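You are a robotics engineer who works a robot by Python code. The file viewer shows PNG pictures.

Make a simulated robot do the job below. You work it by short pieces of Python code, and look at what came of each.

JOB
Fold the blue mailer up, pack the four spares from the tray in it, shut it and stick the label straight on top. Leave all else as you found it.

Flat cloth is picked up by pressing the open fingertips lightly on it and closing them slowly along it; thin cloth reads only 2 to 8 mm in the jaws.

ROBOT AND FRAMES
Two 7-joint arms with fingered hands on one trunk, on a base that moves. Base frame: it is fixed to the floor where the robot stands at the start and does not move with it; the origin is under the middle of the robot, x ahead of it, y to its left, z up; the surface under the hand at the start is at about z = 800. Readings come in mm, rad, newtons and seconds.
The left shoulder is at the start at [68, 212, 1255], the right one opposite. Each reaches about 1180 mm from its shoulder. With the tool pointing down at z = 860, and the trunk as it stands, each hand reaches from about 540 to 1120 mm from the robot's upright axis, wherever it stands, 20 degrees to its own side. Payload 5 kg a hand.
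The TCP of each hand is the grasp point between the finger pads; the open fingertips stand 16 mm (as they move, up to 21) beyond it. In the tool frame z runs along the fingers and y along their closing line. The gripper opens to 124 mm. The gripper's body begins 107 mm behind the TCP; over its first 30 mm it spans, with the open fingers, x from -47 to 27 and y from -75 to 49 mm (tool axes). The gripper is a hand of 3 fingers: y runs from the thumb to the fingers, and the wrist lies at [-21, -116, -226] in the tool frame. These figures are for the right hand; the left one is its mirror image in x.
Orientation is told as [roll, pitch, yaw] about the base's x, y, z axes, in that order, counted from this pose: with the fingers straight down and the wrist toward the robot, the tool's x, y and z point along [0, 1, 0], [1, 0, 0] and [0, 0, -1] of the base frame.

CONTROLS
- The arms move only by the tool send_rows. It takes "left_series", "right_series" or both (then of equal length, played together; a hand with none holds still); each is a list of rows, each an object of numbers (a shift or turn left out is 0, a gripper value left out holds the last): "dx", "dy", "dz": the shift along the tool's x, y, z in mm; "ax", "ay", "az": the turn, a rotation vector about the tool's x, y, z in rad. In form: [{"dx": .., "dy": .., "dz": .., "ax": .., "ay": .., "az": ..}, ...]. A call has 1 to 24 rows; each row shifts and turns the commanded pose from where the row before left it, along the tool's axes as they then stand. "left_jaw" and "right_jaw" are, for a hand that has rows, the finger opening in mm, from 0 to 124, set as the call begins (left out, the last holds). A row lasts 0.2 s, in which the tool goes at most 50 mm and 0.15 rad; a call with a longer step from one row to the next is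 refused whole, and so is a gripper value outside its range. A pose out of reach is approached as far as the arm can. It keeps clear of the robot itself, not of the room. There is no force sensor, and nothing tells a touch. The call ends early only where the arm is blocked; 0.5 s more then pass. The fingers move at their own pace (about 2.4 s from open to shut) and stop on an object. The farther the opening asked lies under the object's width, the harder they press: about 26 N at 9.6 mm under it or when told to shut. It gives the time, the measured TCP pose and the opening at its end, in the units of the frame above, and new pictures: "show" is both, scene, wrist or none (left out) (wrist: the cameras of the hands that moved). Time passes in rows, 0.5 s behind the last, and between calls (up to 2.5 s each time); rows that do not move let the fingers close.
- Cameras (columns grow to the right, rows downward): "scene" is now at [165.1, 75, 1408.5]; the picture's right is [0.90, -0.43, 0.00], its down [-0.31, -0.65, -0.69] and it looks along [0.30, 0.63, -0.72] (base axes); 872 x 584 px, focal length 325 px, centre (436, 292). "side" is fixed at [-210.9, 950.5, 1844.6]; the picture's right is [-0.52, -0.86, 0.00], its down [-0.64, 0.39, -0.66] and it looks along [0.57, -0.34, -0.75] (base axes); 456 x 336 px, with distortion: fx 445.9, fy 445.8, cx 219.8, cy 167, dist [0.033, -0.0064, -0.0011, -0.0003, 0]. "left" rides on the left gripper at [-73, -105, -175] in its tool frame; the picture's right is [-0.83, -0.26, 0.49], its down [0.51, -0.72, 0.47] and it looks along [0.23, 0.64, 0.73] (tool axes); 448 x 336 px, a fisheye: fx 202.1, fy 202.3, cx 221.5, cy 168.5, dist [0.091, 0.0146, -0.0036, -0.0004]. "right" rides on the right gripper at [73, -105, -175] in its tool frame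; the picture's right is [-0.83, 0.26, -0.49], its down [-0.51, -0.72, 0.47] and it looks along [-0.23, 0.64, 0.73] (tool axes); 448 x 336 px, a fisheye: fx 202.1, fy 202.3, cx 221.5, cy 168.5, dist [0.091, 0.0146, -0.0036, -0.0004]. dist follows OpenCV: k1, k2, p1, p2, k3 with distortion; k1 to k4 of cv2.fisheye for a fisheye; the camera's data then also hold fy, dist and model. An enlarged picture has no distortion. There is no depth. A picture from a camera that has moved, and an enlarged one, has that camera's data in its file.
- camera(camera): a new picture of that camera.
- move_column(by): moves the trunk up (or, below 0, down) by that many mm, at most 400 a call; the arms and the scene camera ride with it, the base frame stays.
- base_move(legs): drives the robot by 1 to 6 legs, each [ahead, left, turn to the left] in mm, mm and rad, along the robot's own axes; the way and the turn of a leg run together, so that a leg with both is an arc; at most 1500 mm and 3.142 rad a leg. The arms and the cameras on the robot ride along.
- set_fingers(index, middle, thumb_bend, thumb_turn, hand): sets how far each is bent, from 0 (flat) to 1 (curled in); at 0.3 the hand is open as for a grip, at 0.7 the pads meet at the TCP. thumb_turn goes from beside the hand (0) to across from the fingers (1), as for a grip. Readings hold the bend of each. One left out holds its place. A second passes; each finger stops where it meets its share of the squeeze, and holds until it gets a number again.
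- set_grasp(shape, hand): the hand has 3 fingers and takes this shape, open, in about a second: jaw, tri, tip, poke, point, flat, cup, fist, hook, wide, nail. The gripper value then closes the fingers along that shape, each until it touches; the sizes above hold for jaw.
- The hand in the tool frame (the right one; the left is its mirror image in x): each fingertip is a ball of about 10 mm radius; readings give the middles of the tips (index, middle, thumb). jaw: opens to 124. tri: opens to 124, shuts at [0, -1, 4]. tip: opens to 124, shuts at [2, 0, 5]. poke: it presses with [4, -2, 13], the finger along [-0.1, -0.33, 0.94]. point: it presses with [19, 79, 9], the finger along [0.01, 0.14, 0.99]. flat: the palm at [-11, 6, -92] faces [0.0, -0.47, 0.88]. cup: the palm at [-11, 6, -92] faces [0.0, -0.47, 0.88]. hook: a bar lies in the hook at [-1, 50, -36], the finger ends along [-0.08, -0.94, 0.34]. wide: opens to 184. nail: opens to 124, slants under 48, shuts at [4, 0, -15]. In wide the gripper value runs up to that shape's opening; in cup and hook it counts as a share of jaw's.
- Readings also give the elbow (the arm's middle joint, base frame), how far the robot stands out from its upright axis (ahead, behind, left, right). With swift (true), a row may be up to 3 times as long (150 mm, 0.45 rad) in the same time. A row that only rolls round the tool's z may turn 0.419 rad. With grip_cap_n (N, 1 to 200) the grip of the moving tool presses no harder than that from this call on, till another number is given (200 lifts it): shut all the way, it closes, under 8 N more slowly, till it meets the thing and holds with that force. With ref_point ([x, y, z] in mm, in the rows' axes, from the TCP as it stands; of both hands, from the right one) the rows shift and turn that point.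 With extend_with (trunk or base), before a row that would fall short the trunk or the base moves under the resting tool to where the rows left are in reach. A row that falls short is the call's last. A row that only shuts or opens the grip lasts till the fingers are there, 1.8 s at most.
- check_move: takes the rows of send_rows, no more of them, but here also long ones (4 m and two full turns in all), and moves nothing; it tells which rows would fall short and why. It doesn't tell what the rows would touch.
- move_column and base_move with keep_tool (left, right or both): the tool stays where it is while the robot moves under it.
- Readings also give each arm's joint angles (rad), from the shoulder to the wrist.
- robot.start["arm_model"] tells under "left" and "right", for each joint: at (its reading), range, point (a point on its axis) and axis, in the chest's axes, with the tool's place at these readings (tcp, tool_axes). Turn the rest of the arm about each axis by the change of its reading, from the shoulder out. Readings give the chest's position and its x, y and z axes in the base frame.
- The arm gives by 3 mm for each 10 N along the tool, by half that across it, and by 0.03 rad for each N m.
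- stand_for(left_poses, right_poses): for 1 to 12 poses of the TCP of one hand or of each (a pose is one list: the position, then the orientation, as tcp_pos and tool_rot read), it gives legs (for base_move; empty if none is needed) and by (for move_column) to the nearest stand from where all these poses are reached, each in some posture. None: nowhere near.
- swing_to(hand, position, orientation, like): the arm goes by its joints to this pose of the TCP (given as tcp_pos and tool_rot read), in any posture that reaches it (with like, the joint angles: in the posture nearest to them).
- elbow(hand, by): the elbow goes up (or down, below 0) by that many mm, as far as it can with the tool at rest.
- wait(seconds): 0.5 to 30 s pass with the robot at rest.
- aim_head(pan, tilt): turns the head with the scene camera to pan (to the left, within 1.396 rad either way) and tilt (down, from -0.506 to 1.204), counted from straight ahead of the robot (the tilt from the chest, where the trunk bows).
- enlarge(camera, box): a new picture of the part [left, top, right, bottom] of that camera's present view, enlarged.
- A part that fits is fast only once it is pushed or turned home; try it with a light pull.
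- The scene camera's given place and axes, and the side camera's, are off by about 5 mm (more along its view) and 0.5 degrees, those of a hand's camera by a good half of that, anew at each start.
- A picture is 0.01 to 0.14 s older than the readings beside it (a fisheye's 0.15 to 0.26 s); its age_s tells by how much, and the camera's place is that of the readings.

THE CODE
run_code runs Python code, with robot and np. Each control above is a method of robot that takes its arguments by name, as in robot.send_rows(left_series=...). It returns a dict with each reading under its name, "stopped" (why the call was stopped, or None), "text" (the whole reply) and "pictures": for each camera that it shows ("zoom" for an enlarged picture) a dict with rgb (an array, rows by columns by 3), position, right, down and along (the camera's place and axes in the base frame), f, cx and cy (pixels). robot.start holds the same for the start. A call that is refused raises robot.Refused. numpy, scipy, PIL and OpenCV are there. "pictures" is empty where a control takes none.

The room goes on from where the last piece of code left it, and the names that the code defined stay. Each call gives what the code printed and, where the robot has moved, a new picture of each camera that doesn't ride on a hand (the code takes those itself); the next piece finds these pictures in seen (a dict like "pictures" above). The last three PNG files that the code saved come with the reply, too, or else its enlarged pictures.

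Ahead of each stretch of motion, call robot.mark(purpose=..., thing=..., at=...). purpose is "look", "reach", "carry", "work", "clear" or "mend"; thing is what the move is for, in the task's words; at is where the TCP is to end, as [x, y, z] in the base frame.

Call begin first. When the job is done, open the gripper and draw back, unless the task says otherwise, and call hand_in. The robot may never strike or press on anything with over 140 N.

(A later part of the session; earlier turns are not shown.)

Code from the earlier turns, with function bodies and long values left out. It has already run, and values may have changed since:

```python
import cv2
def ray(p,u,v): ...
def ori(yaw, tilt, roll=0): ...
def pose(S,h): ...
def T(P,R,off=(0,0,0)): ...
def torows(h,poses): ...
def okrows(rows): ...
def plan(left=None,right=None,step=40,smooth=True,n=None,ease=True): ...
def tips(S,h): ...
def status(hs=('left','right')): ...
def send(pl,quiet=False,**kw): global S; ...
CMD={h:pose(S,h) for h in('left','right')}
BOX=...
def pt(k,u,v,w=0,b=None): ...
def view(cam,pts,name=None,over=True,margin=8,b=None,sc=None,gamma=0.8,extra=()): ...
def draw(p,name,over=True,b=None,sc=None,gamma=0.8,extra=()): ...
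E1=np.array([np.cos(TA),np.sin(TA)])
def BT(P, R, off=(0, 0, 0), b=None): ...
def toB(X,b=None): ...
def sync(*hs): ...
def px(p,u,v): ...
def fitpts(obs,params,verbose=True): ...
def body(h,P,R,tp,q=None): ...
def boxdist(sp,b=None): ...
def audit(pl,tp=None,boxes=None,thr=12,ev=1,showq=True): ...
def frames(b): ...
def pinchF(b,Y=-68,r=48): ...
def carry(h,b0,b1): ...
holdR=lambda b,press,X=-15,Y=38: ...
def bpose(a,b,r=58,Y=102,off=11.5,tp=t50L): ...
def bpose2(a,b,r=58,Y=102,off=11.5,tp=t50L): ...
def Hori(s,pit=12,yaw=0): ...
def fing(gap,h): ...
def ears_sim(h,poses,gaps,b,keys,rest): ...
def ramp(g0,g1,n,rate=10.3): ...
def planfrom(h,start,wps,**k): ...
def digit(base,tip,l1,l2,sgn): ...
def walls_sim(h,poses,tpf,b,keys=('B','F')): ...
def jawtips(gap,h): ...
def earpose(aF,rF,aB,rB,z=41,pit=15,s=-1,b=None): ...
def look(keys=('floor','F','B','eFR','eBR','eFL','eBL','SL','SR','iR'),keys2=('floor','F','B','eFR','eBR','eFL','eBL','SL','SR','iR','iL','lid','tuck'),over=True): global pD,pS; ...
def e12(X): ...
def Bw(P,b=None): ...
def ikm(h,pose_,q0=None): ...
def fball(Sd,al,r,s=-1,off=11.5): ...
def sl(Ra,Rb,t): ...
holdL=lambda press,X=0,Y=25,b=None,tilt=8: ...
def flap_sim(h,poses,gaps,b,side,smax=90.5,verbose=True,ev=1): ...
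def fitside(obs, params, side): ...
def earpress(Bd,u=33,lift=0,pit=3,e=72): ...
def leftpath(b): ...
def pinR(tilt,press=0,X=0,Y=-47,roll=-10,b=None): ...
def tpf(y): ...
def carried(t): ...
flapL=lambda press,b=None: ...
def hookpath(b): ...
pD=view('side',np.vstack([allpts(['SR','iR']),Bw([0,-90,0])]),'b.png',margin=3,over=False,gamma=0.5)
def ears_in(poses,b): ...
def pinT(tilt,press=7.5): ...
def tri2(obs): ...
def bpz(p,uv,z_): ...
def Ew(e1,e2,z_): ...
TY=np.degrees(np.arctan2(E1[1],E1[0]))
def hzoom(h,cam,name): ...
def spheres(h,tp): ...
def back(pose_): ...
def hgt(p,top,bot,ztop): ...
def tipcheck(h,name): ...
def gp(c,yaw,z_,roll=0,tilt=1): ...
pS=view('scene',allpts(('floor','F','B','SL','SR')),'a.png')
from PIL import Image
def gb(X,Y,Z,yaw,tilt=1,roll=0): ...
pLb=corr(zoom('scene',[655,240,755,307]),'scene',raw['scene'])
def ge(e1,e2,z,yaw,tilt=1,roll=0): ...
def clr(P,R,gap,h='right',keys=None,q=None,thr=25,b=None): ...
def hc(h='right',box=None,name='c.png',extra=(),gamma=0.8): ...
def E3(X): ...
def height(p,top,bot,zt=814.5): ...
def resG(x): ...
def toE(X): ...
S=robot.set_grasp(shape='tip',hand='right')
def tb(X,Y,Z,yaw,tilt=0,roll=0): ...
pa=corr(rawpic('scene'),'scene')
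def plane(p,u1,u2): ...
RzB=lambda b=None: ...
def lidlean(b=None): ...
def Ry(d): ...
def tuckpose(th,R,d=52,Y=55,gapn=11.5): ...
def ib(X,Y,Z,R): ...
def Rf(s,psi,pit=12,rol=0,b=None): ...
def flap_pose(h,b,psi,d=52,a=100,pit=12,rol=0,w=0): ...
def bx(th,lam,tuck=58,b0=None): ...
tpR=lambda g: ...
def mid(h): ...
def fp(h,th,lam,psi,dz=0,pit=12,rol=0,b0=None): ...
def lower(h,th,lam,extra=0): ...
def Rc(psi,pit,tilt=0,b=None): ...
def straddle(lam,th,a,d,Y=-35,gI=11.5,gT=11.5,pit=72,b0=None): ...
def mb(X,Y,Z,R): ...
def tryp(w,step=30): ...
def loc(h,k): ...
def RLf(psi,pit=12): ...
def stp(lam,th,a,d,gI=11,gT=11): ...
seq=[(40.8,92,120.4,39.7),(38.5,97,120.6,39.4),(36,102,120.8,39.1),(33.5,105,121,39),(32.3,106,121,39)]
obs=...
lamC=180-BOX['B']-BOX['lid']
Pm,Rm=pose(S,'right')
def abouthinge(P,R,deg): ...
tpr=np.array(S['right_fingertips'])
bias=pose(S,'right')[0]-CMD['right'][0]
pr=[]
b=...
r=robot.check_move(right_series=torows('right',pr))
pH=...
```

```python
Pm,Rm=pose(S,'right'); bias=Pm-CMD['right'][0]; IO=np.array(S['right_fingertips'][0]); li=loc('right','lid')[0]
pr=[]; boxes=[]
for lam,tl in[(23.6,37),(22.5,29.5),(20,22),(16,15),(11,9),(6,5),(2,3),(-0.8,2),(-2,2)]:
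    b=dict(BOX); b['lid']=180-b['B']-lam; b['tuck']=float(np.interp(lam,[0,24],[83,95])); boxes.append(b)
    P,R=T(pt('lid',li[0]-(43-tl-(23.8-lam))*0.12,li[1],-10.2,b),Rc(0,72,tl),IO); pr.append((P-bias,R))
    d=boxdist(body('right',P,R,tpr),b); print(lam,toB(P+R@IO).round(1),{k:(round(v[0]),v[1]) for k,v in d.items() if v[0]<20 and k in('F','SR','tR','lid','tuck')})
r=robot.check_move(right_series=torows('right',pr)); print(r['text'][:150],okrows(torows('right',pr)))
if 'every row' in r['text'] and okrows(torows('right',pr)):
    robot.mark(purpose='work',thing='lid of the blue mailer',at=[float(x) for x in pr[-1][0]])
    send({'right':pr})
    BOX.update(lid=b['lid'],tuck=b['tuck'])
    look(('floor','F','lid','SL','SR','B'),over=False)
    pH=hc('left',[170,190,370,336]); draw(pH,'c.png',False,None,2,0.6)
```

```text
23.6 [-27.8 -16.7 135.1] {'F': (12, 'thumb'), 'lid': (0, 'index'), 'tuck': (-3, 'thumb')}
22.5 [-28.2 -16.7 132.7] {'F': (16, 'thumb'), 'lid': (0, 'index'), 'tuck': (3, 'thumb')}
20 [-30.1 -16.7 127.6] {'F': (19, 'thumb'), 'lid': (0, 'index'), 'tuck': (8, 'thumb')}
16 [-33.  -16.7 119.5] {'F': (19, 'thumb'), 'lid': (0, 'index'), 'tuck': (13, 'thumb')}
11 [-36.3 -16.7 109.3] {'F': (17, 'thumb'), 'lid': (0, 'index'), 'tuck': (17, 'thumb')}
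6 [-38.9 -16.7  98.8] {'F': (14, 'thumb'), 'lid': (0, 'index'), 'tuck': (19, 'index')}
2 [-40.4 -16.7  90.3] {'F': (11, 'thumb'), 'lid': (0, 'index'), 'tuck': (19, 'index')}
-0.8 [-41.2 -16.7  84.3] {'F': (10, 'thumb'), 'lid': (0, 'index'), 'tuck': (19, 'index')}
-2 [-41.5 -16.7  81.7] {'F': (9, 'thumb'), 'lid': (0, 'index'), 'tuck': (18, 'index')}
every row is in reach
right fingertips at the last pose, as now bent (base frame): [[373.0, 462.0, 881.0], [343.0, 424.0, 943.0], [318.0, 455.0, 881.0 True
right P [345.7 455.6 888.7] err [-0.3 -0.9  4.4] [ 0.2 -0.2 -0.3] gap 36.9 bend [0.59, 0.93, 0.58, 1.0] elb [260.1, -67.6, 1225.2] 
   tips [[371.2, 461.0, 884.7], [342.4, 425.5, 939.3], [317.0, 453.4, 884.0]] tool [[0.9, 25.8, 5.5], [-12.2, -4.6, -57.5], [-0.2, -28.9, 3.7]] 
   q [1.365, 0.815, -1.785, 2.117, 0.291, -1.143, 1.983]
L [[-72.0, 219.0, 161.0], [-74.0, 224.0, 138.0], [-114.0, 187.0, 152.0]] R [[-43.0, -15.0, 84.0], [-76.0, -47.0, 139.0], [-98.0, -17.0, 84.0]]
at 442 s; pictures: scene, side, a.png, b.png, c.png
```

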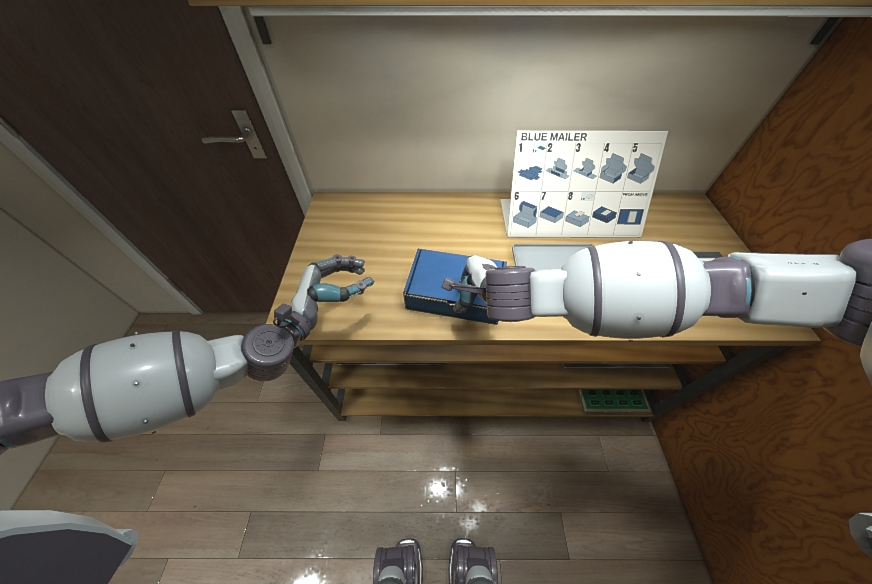

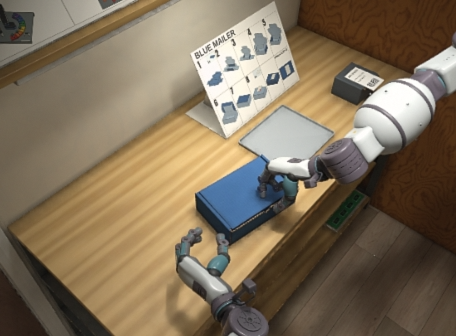

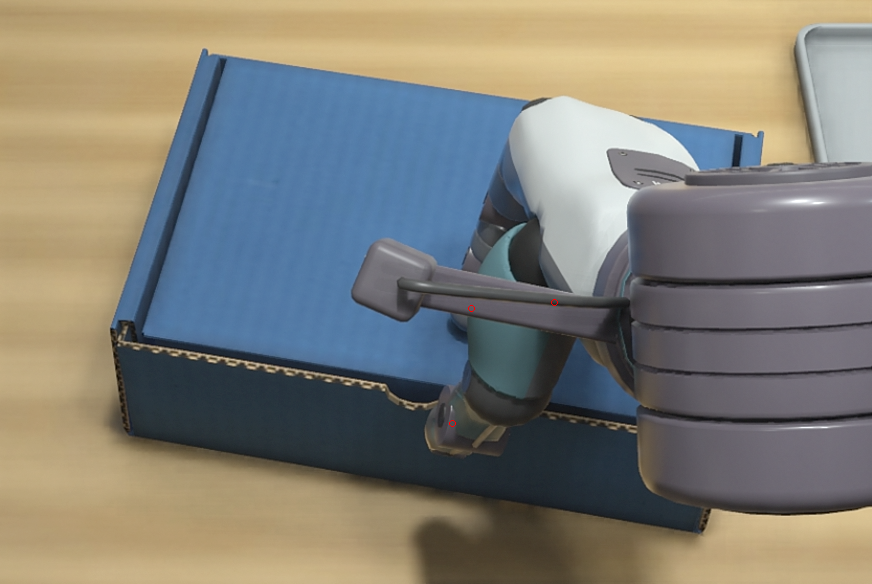

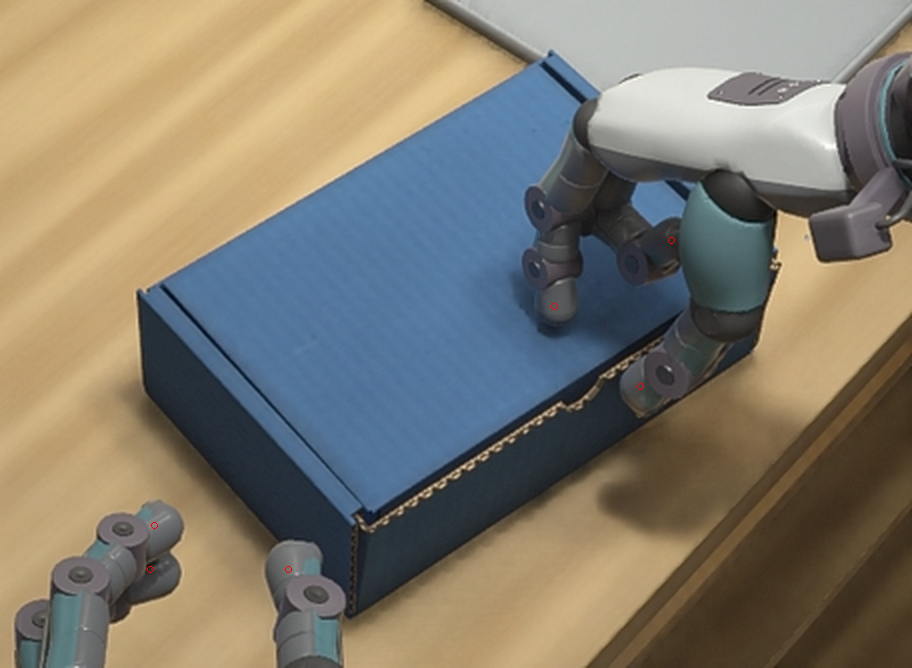

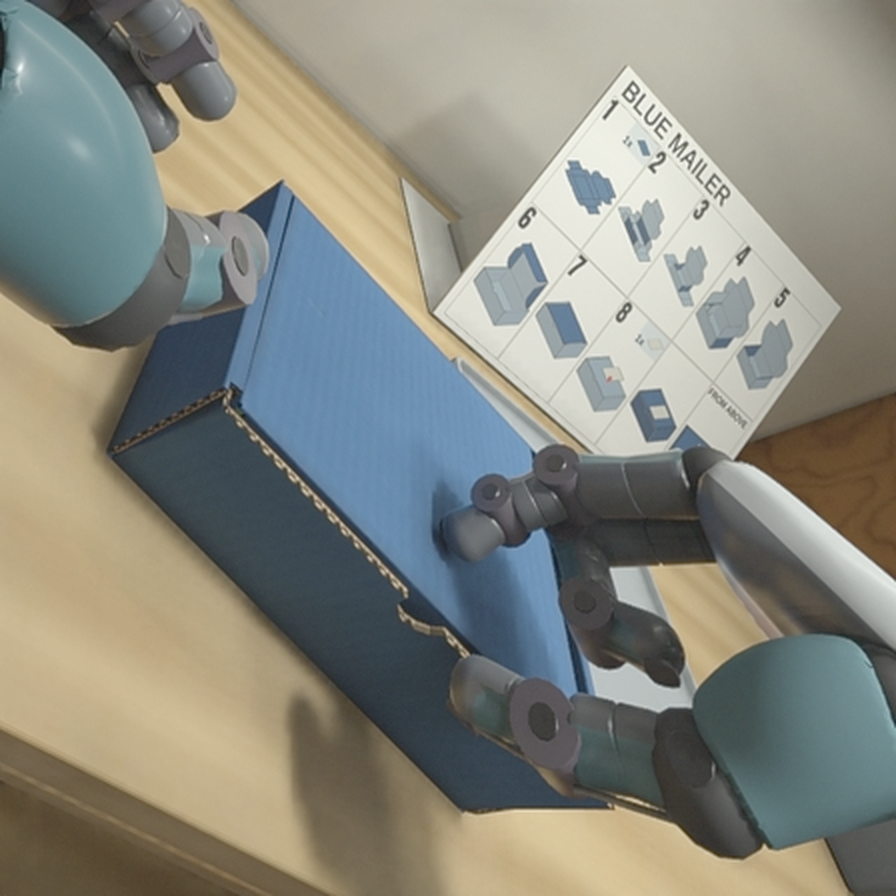

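```python
for n_,(bot,top) in {'BL':((62,257),(186,103)),'FL':((201,515),(343,373))}.items():
    A=bpz(pLb,bot,800.5); o,d=ray(pLb,*px(pLb,*top)); t=((A[:2]-o[:2])@d[:2])/(d[:2]@d[:2]); X=o+t*d; print(n_,E3(A),E3(X))
for zt in(865,870,875,880):
    C=[bpz(pLb,uv,zt) for uv in((296,161),(544,161),(748,459),(479,460))]
    print(zt,[E3(c)[:2].tolist() for c in C],'disp',[E3(bpz(pLb,uv,zt))[:2].tolist() for uv in((186,103),(562,103),(750,373),(343,373))])
Lc=np.mean(C,0)
pLs=view('side',[Lc+[60,60,0],Lc-[60,60,80],Lc+[60,-60,0],Lc+[-60,60,-80]],'a.png',over=False,margin=8)
```

```text
BL [  236.7 -1102.2   800.5] [  237.8 -1101.1   873.5]
FL [  130.3 -1101.8   800.5] [  130.8 -1101.4   871.5]
865 [[221.0, -1133.3], [221.2, -1211.3], [104.5, -1210.3], [103.9, -1132.2]] disp [[246.0, -1109.7], [246.3, -1229.9], [136.3, -1228.6], [136.0, -1108.0]]
870 [[216.4, -1128.1], [216.6, -1205.4], [100.7, -1204.5], [100.2, -1127.0]] disp [[241.2, -1104.7], [241.5, -1223.9], [132.3, -1222.7], [132.0, -1102.9]]
875 [[211.8, -1122.8], [212.0, -1199.6], [97.0, -1198.7], [96.5, -1121.8]] disp [[236.4, -1099.6], [236.7, -1218.0], [128.3, -1216.7], [128.1, -1097.9]]
880 [[207.2, -1117.6], [207.4, -1193.8], [93.3, -1192.9], [92.8, -1116.5]] disp [[231.6, -1094.5], [231.9, -1212.0], [124.4, -1210.8], [124.1, -1092.8]]
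at 442 s; pictures: a.png
```

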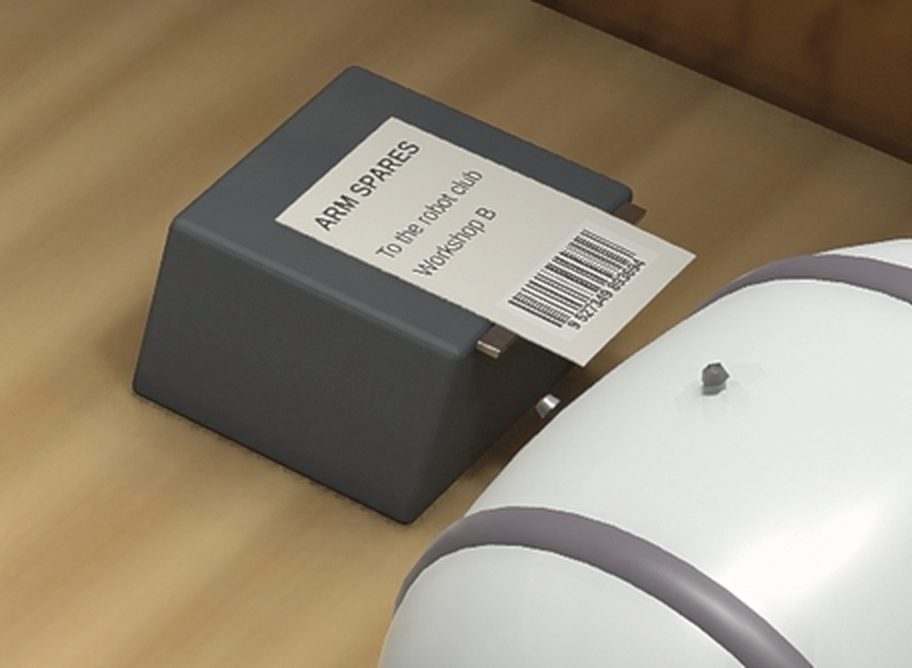

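```python
LB={}
for n_,a_,b_ in(('BL',(296,161),(276,220)),('BR',(544,161),(393,118)),('FR',(748,459),(695,257)),('FL',(479,460),(583,366)),('barFL',(394,391),(499,350)),('barFR',(741,391),(646,209)),('botFL',(201,515),(407,524)),('botBL',(62,257),(133,389)),('topFL',(343,373),(462,356))):
    X,r=tri2([(pLb,a_),(pLs,b_)]); LB[n_]=X; print(n_,E3(X),round(r,1))
print(np.linalg.norm(LB['BL']-LB['FL']),np.linalg.norm(LB['BL']-LB['BR']))
pHc=hc('left',[320,230,448,336],'b.png')
print(S['text'][-420:])
```

```text
BL [  210.8 -1121.8   876.2] 0.1
BR [  210.2 -1197.4   876.8] 0.0
FR [   97.2 -1198.9   874.6] 0.1
FL [   97.1 -1122.6   874.4] 0.2
barFL [  120.1 -1107.8   877.2] 0.4
barFR [  121.2 -1209.7   875.8] 0.2
botFL [  130.6 -1102.1   801.1] 0.8
botBL [  238.7 -1104.4   799.3] 0.9
topFL [  127.5 -1097.1   876.8] 0.8
113.79278487726704 75.65778775463734
, 2.117, 0.291, -1.143, 1.983]
right_elbow: [260.1, -67.6, 1225.2]
right joints allow a turn about the tool's z of: [1.571, -6.283]
trunk travel left (down, up): [-548.0, 15.0]
robot x, y, heading: [-225.2, 334.1, 0.316]
stands out: [650.0, 260.0, 713.0, 619.0]
chest position: [-232.2, 333.3, 1369.6]
chest axes: [[0.9361, 0.3019, -0.1803], [-0.3069, 0.9517, 0.0], [0.1715, 0.0554, 0.9836]]
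head pan, tilt: [0.0, 0.922]
at 442 s; pictures: b.png
```

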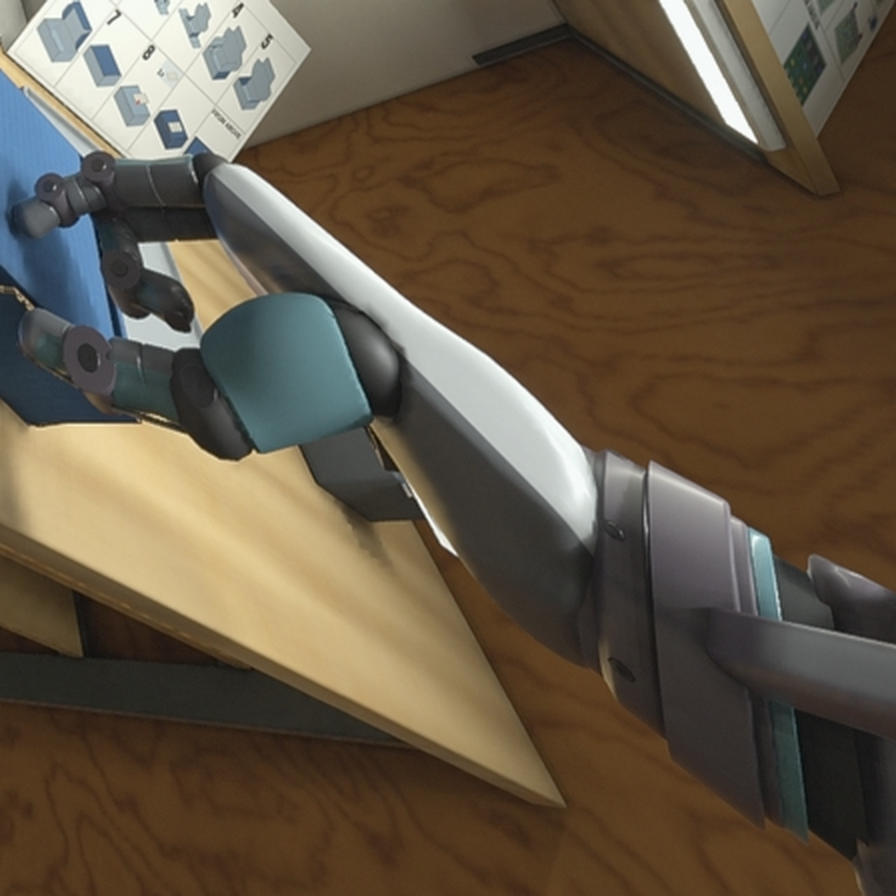

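```python
JO=np.array([-2,-0.8,4.3])
def le(e1,e2,z,tilt,yo=0,roll=0): return T(Ew(e1,e2,z),ori(TY+yo,tilt,roll),JO)
def lb(X,Y,Z,tilt,yo=0,roll=0): return BT([X,Y,Z],ori(yo,tilt,roll),JO)
def chk(w,step=60):
    pr=plan(right=w,step=step)['right']; n=len(pr)
    idx=np.unique(np.linspace(0,n-1,min(n,24)).round().astype(int))
    r=robot.check_move(right_series=torows('right',[pr[i] for i in idx])); return n,r['text'].split('\n')[0][:230]
P0,R0_=CMD['right']
up=(P0+[0,0,35],R0_)
for tp_,tt in((75,55),(70,50),(60,45)):
    go=[up,le(70,-750,965,25,-3,8),le(50,-1080,945,tt,0),le(60,-1160,900,tp_-5),le(108,-1160,875,tp_)]
    back=[le(85,-1160,915,tp_-5),le(70,-1050,975,tt),le(80,-750,985,tt,-5),lb(-46,0,160,62),lb(-46,0,117,68)]
    print(tp_,chk(go)); print('   ',chk(go+back))
```

```text
75 (23, 'every row is in reach')
    (44, 'every row is in reach')
70 (23, 'every row is in reach')
    (44, 'every row is in reach')
60 (23, 'every row is in reach')
    (44, 'every row is in reach')
at 442 s; pictures: scene, side
```

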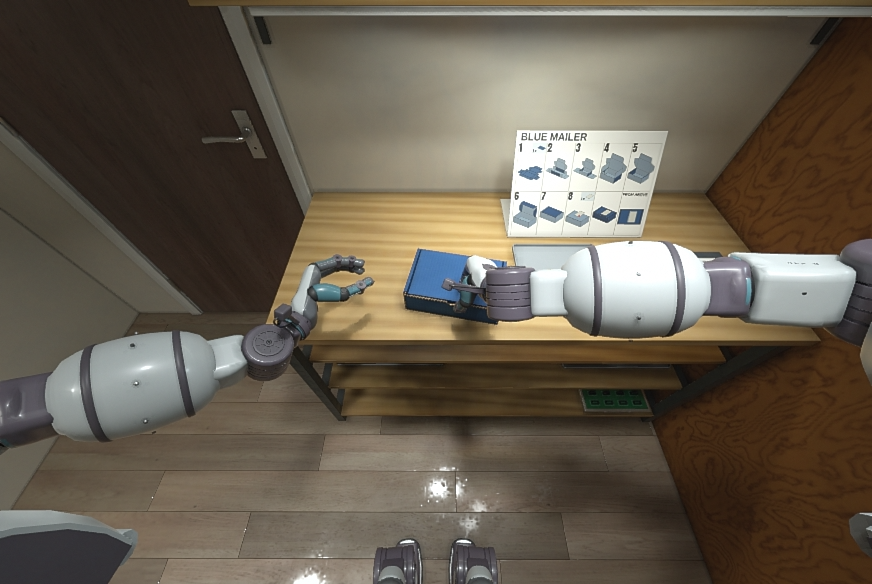

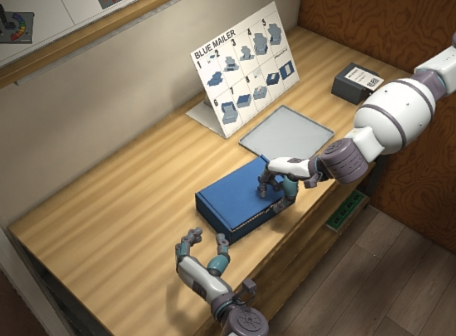

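```python
print(E3(bpz(pa,(819,340),800.5)))
w=[(P0+[0,0,36],R0_),le(72,-750,965,25,-3,8),le(52,-1060,952,50,0),le(55,-1160,930,60)]
pl=plan(right=w,step=42); n=len(pl['right']); print(n)
audit(pl,tp={'right':tpr},thr=15,showq=False)
r=robot.check_move(right_series=torows('right',pl['right'])); print(r['text'][:100])
if 'every row' in r['text']:
    robot.mark(purpose='reach',thing='label',at=[float(x) for x in le(108,-1160,875,73)[0]])
    if send(pl):
        S=robot.set_grasp(shape='jaw',hand='right'); status(('right',))
    look(('floor','F','lid','SL','SR','B'),over=False)
    pH=hc('right',None,extra=[LB[k] for k in('BL','BR','FR','FL')])
```

```text
[    5.5 -1398.5   800.5]
21
every row is in reach
right fingertips at the last pose, as now bent (base frame): [[542.0, -173.0, 
right P [ 527.2 -179.4  932.6] err [ 0.  -0.6 -0.2] [0.3 0.1 0.1] gap 39.0 bend [0.57, 0.93, 0.58, 1.0] elb [-135.9, -223.2, 1050.7] 
   tips [[544.3, -172.9, 953.8], [481.4, -207.1, 957.3], [516.5, -182.9, 905.7]] tool [[1.1, 27.5, 5.2], [-12.2, -4.6, -57.5], [-0.2, -28.9, 3.7]] 
   q [-0.225, 0.784, 0.401, 1.45, -0.023, 0.483, 0.885]
right P [ 527.3 -179.2  932.5] err [ 0.1 -0.4 -0.3] [0.3 0.2 0.1] gap 111.3 bend [0.32, 0.37, 0.33, 0.97] elb [-135.9, -223.2, 1050.7] 
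   tips [[561.8, -160.2, 991.6], [565.8, -184.2, 982.8], [495.8, -189.5, 869.9]] tool [[7.8, 70.5, 3.9], [-16.3, 61.2, 5.1], [-0.5, -70.8, 2.7]] 
   q [-0.227, 0.782, 0.401, 1.454, -0.023, 0.478, 0.885]
L [[-71.0, 219.0, 160.0], [-74.0, 224.0, 138.0], [-114.0, 187.0, 152.0]] R [[75.0, -654.0, 191.0], [76.0, -679.0, 182.0], [6.0, -676.0, 69.0]]
at 454 s; pictures: scene, side, a.png, b.png, c.png
```

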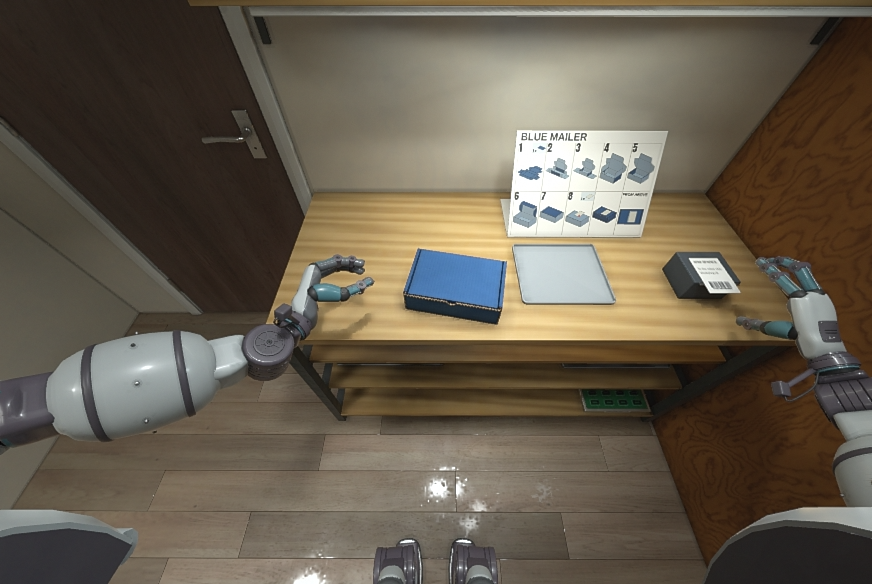

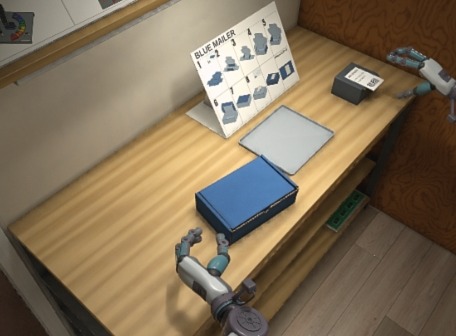

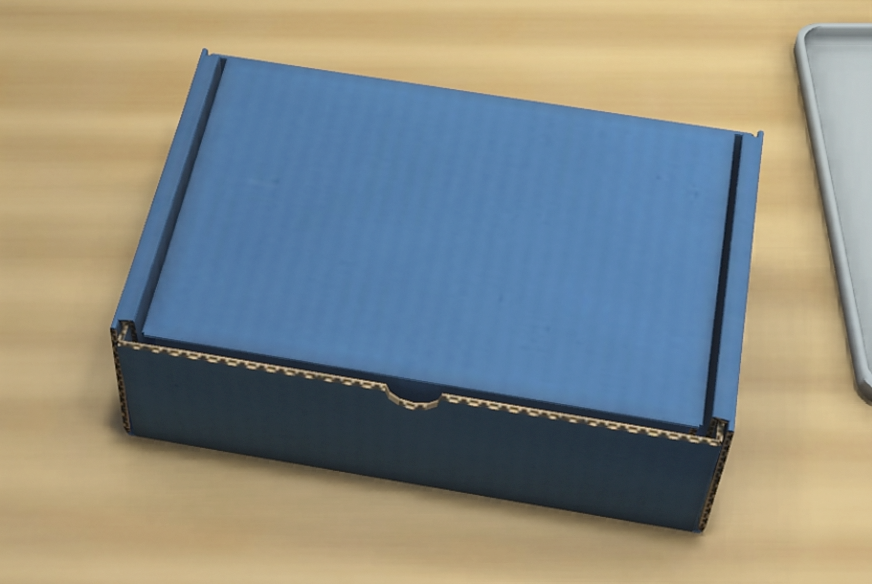

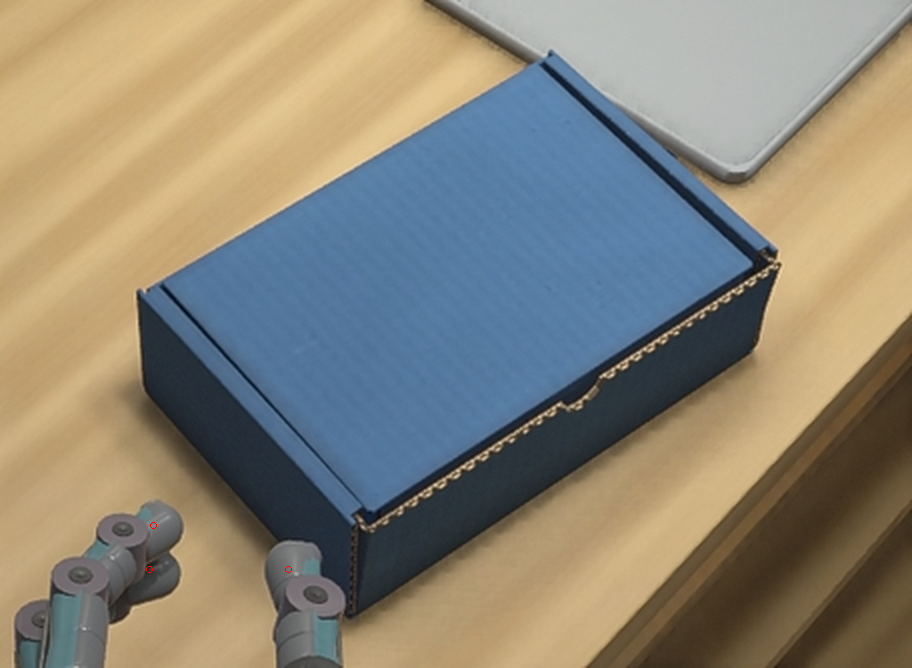

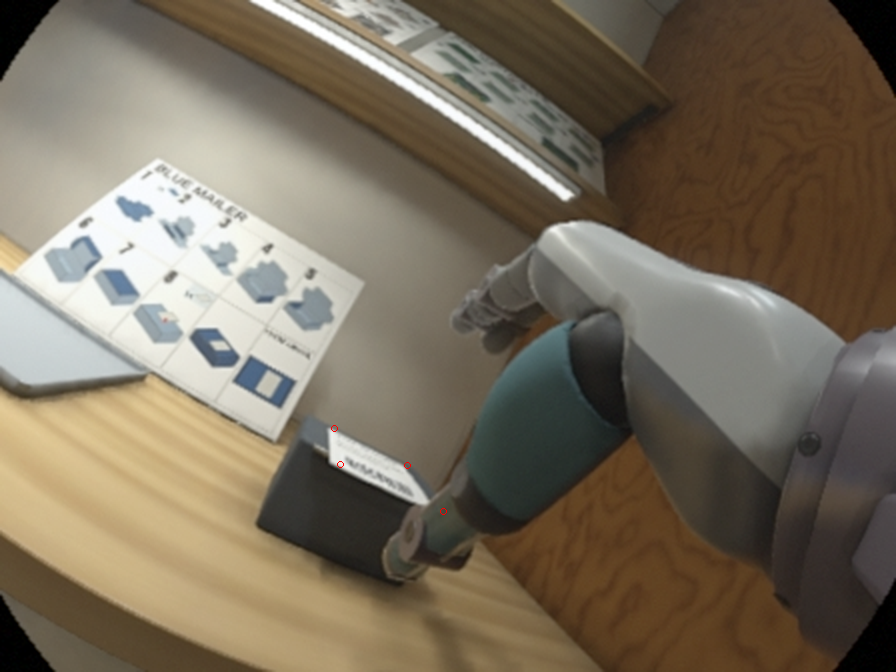

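```python
pH=hc('right',[145,195,245,295],'a.png',extra=[LB[k] for k in('BL','BR','FR','FL')]+[tips(S,'right')[2]],gamma=0.7)
pT=view('scene',[LB['BL'],LB['FR'],LB['botFL']]+list(tips(S,'right')),'b.png',over=False,margin=12,extra=list(tips(S,'right'))+[LB['FL'],LB['FR']])
Image.fromarray(robot.enlarge(camera='scene',box=[556,186,660,240])['pictures']['zoom']['rgb']).save('c.png')
```

```text
at 459 s; pictures: a.png, b.png, c.png
```

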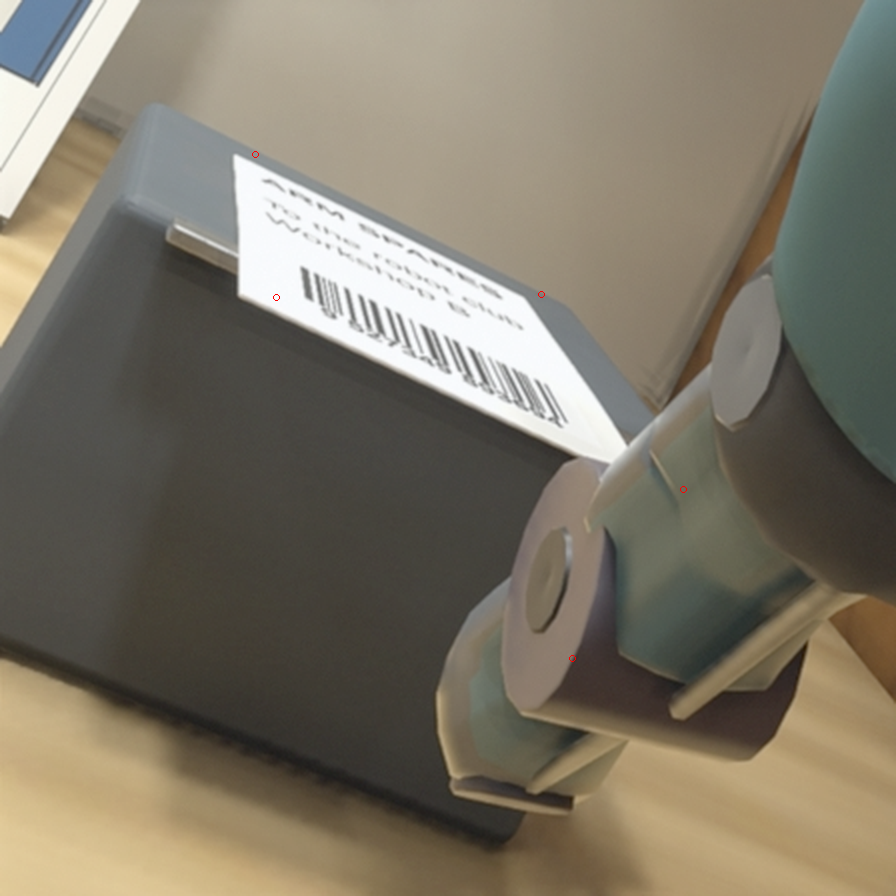

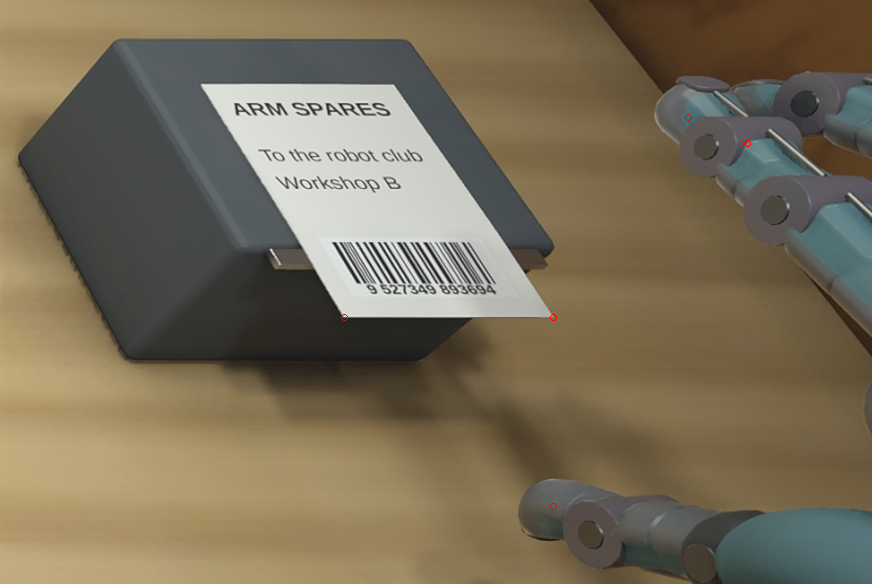

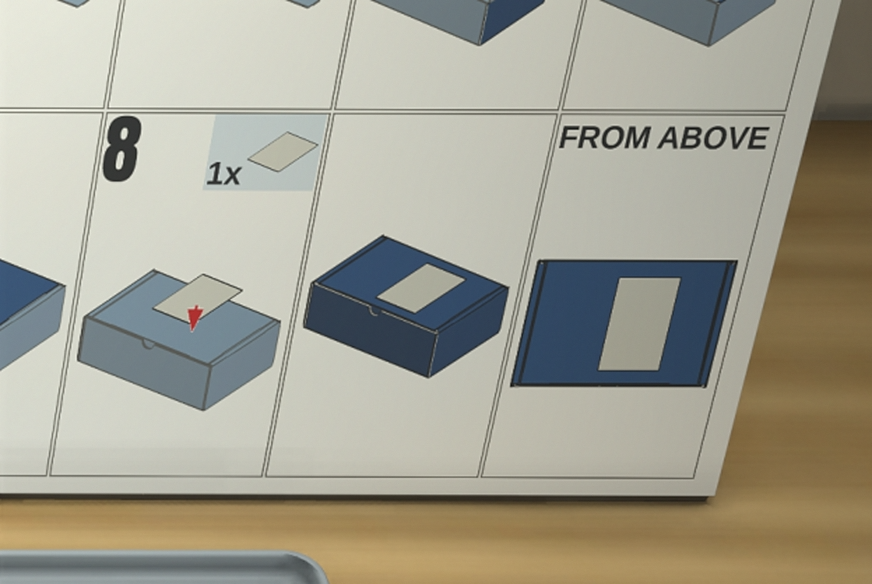

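```python
Hm=cv2.getPerspectiveTransform(np.float32([(539,261),(737,261),(707,386),(511,386)]),np.float32([(80,122),(80,-122),(-80,-122),(-80,122)]))
q_=cv2.perspectiveTransform(np.float32([[(617,278),(680,278),(662,371),(598,371)]]),Hm)[0]; print(q_.round(1),q_.mean(0).round(1))
for n_,a_,b_ in(('FL',(239,297),(344,317)),('BL',(233,154),(201,84)),('BR',(525,295),(395,85))):
    X,r=tri2([(pH,a_),(pT,b_)]); print(n_,E3(X),round(r,1),'fixed',E3(LB[n_]))
    o,d=ray(pH,*px(pH,*a_)); t=(LB[n_][:2]-o[:2])@E1/(d[:2]@E1); print('    hand ray at that e1',E3(o+t*d))
t_=tips(S,'right'); print(toE(t_).round(1)); X,r=tri2([(pH,(535,690)),(pT,(549,509))]); print('thumb seen',E3(X),r)
S=S; print(S['right_fingertips'])
```

```text
[[ 58.4  21. ]
 [ 58.4 -56.7]
 [-60.6 -61.6]
 [-60.6  18. ]] [ -1.1 -19.8]
FL [   95.6 -1118.8   874.4] 2.6 fixed [   97.1 -1122.6   874.4]
    hand ray at that e1 [   97.1 -1117.4   872.2]
BL [  209.6 -1118.6   876. ] 2.3 fixed [  210.8 -1121.8   876.2]
    hand ray at that e1 [  210.8 -1117.2   874.2]
BR [  209.4 -1195.    876.5] 2.0 fixed [  210.2 -1197.4   876.8]
    hand ray at that e1 [  210.2 -1193.8   875. ]
[[   90.3 -1150.9   991.6]
 [   86.7 -1175.    982.8]
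 [   18.5 -1158.7   869.9]]
thumb seen [   19.1 -1157.8   866.5] 1.857597213686951
[[7.8, 70.5, 3.9], [-16.3, 61.2, 5.1], [-0.5, -70.8, 2.7]]
at 459 s; pictures: none, as the robot has not moved
```

```python
w=[le(62,-1159,895,69),le(80,-1158.5,877,74),le(110,-1158.5,874.6,74)]
pl=plan(right=w,n=9)
r=robot.check_move(right_series=torows('right',pl['right'])); print(r['text'][:100])
audit(pl,tp={'right':lambda i:jawtips(max(28,111-10*i),'right')},thr=20,showq=False)
if 'every row' in r['text']:
    send(pl,right_jaw=28)
    print(toE(tips(S,'right')).round(1))
    pH=hc('right',[140,130,300,280],'a.png',extra=list(tips(S,'right')),gamma=0.7)
    pT=view('scene',[LB['BL'],LB['FR'],LB['botFL']]+list(tips(S,'right')),'b.png',over=False,margin=12,extra=list(tips(S,'right')))
    pT2=view('side',[LB['BL'],LB['FR'],LB['botFL']]+list(tips(S,'right')),'c.png',over=False,margin=12,extra=list(tips(S,'right')))
```

```text
every row is in reach
right fingertips at the last pose, as now bent (base frame): [[597.0, -147.0, 
right P [ 576.7 -161.1  877.8] err [-1.8 -0.4  1.2] [0.1 0.1 0.1] gap 31.7 bend [0.61, 0.61, 0.59, 1.0] elb [-54.0, -138.1, 986.3] 
   tips [[585.0, -150.1, 898.1], [592.0, -171.9, 899.7], [573.0, -162.8, 850.9]] tool [[8.0, 22.6, 5.2], [-14.9, 24.2, 4.8], [-0.5, -27.0, 3.6]] 
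   q [0.112, 0.634, 0.307, 1.058, -0.049, 0.857, 0.728]
[[  115.4 -1148.3   898.1]
 [  115.5 -1171.2   899.7]
 [  100.2 -1156.8   850.9]]
at 464 s; pictures: scene, side, a.png, b.png, c.png
```

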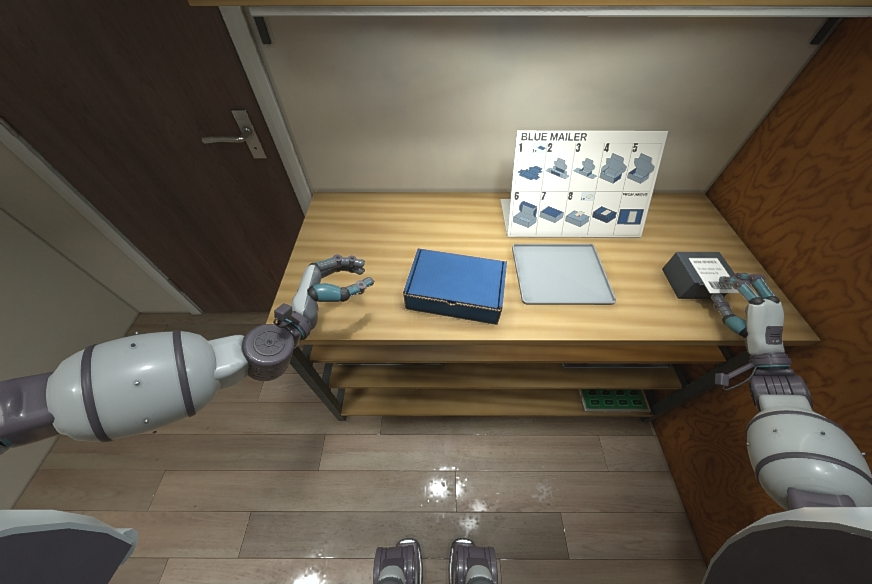

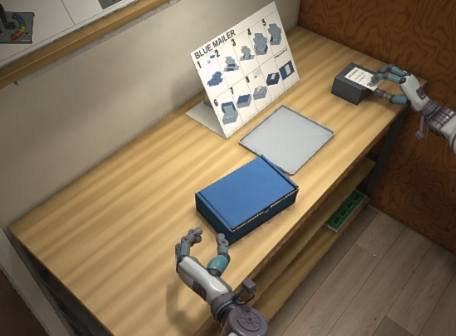

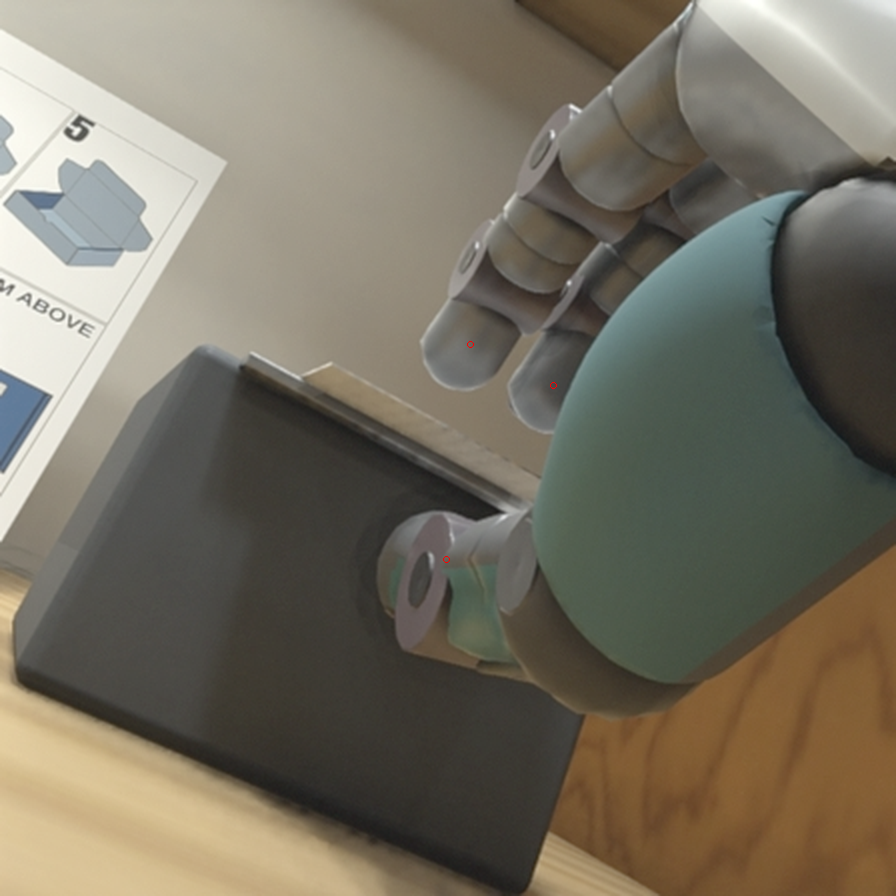

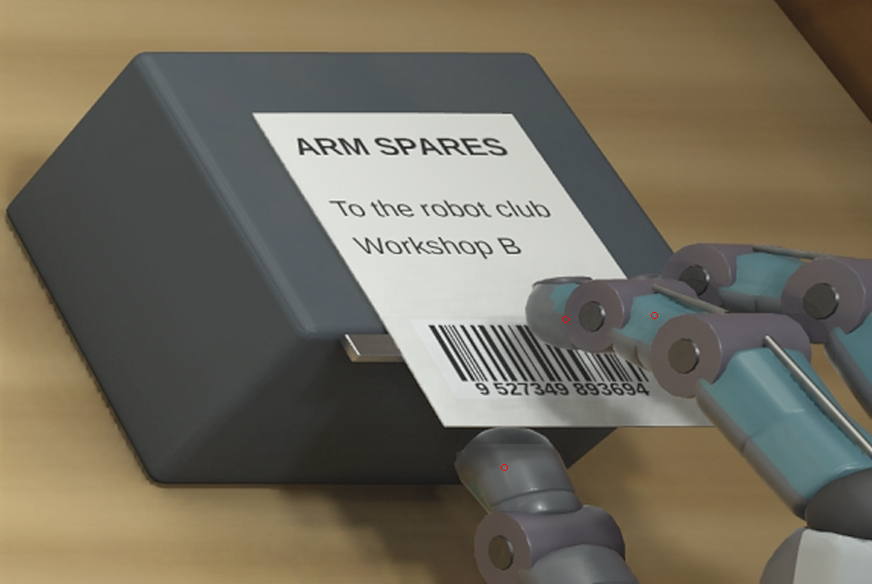

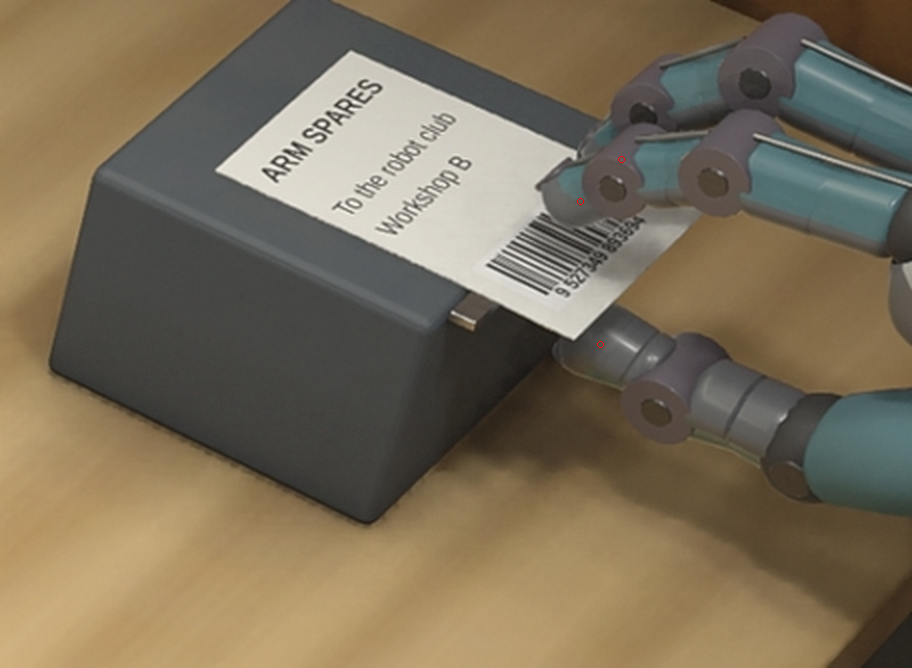

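```python
a=le(112.3,-1158.5,874.3,74)
send({'right':[a,a]},right_jaw=0,grip_cap_n=10)
print(toE(tips(S,'right')).round(1))
pH=hc('right',[140,130,300,280],'a.png',extra=list(tips(S,'right')),gamma=0.7)
pT=view('scene',[LB['BL'],LB['FR'],LB['botFL']]+list(tips(S,'right')),'b.png',over=False,margin=12,extra=list(tips(S,'right')))
pT2=view('side',[LB['BL'],LB['FR'],LB['botFL']]+list(tips(S,'right')),'c.png',over=False,margin=12,extra=list(tips(S,'right')))
```

```text
right P [ 579.5 -159.8  876.4] err [-1.2  0.2  0.1] [0.  0.2 0. ] gap 7.8 bend [0.69, 0.68, 0.66, 1.0] elb [-47.2, -135.9, 985.6] 
   tips [[584.5, -149.9, 885.5], [591.9, -171.0, 887.2], [578.3, -160.5, 859.2]] tool [[7.9, 10.9, 4.9], [-14.4, 12.7, 5.0], [-0.3, -16.9, 3.5]] 
   q [0.119, 0.634, 0.304, 1.051, -0.051, 0.857, 0.726]
[[  115.  -1148.    885.5]
 [  115.6 -1170.3   887.2]
 [  105.9 -1156.2   859.2]]
at 465 s; pictures: scene, side, a.png, b.png, c.png
```

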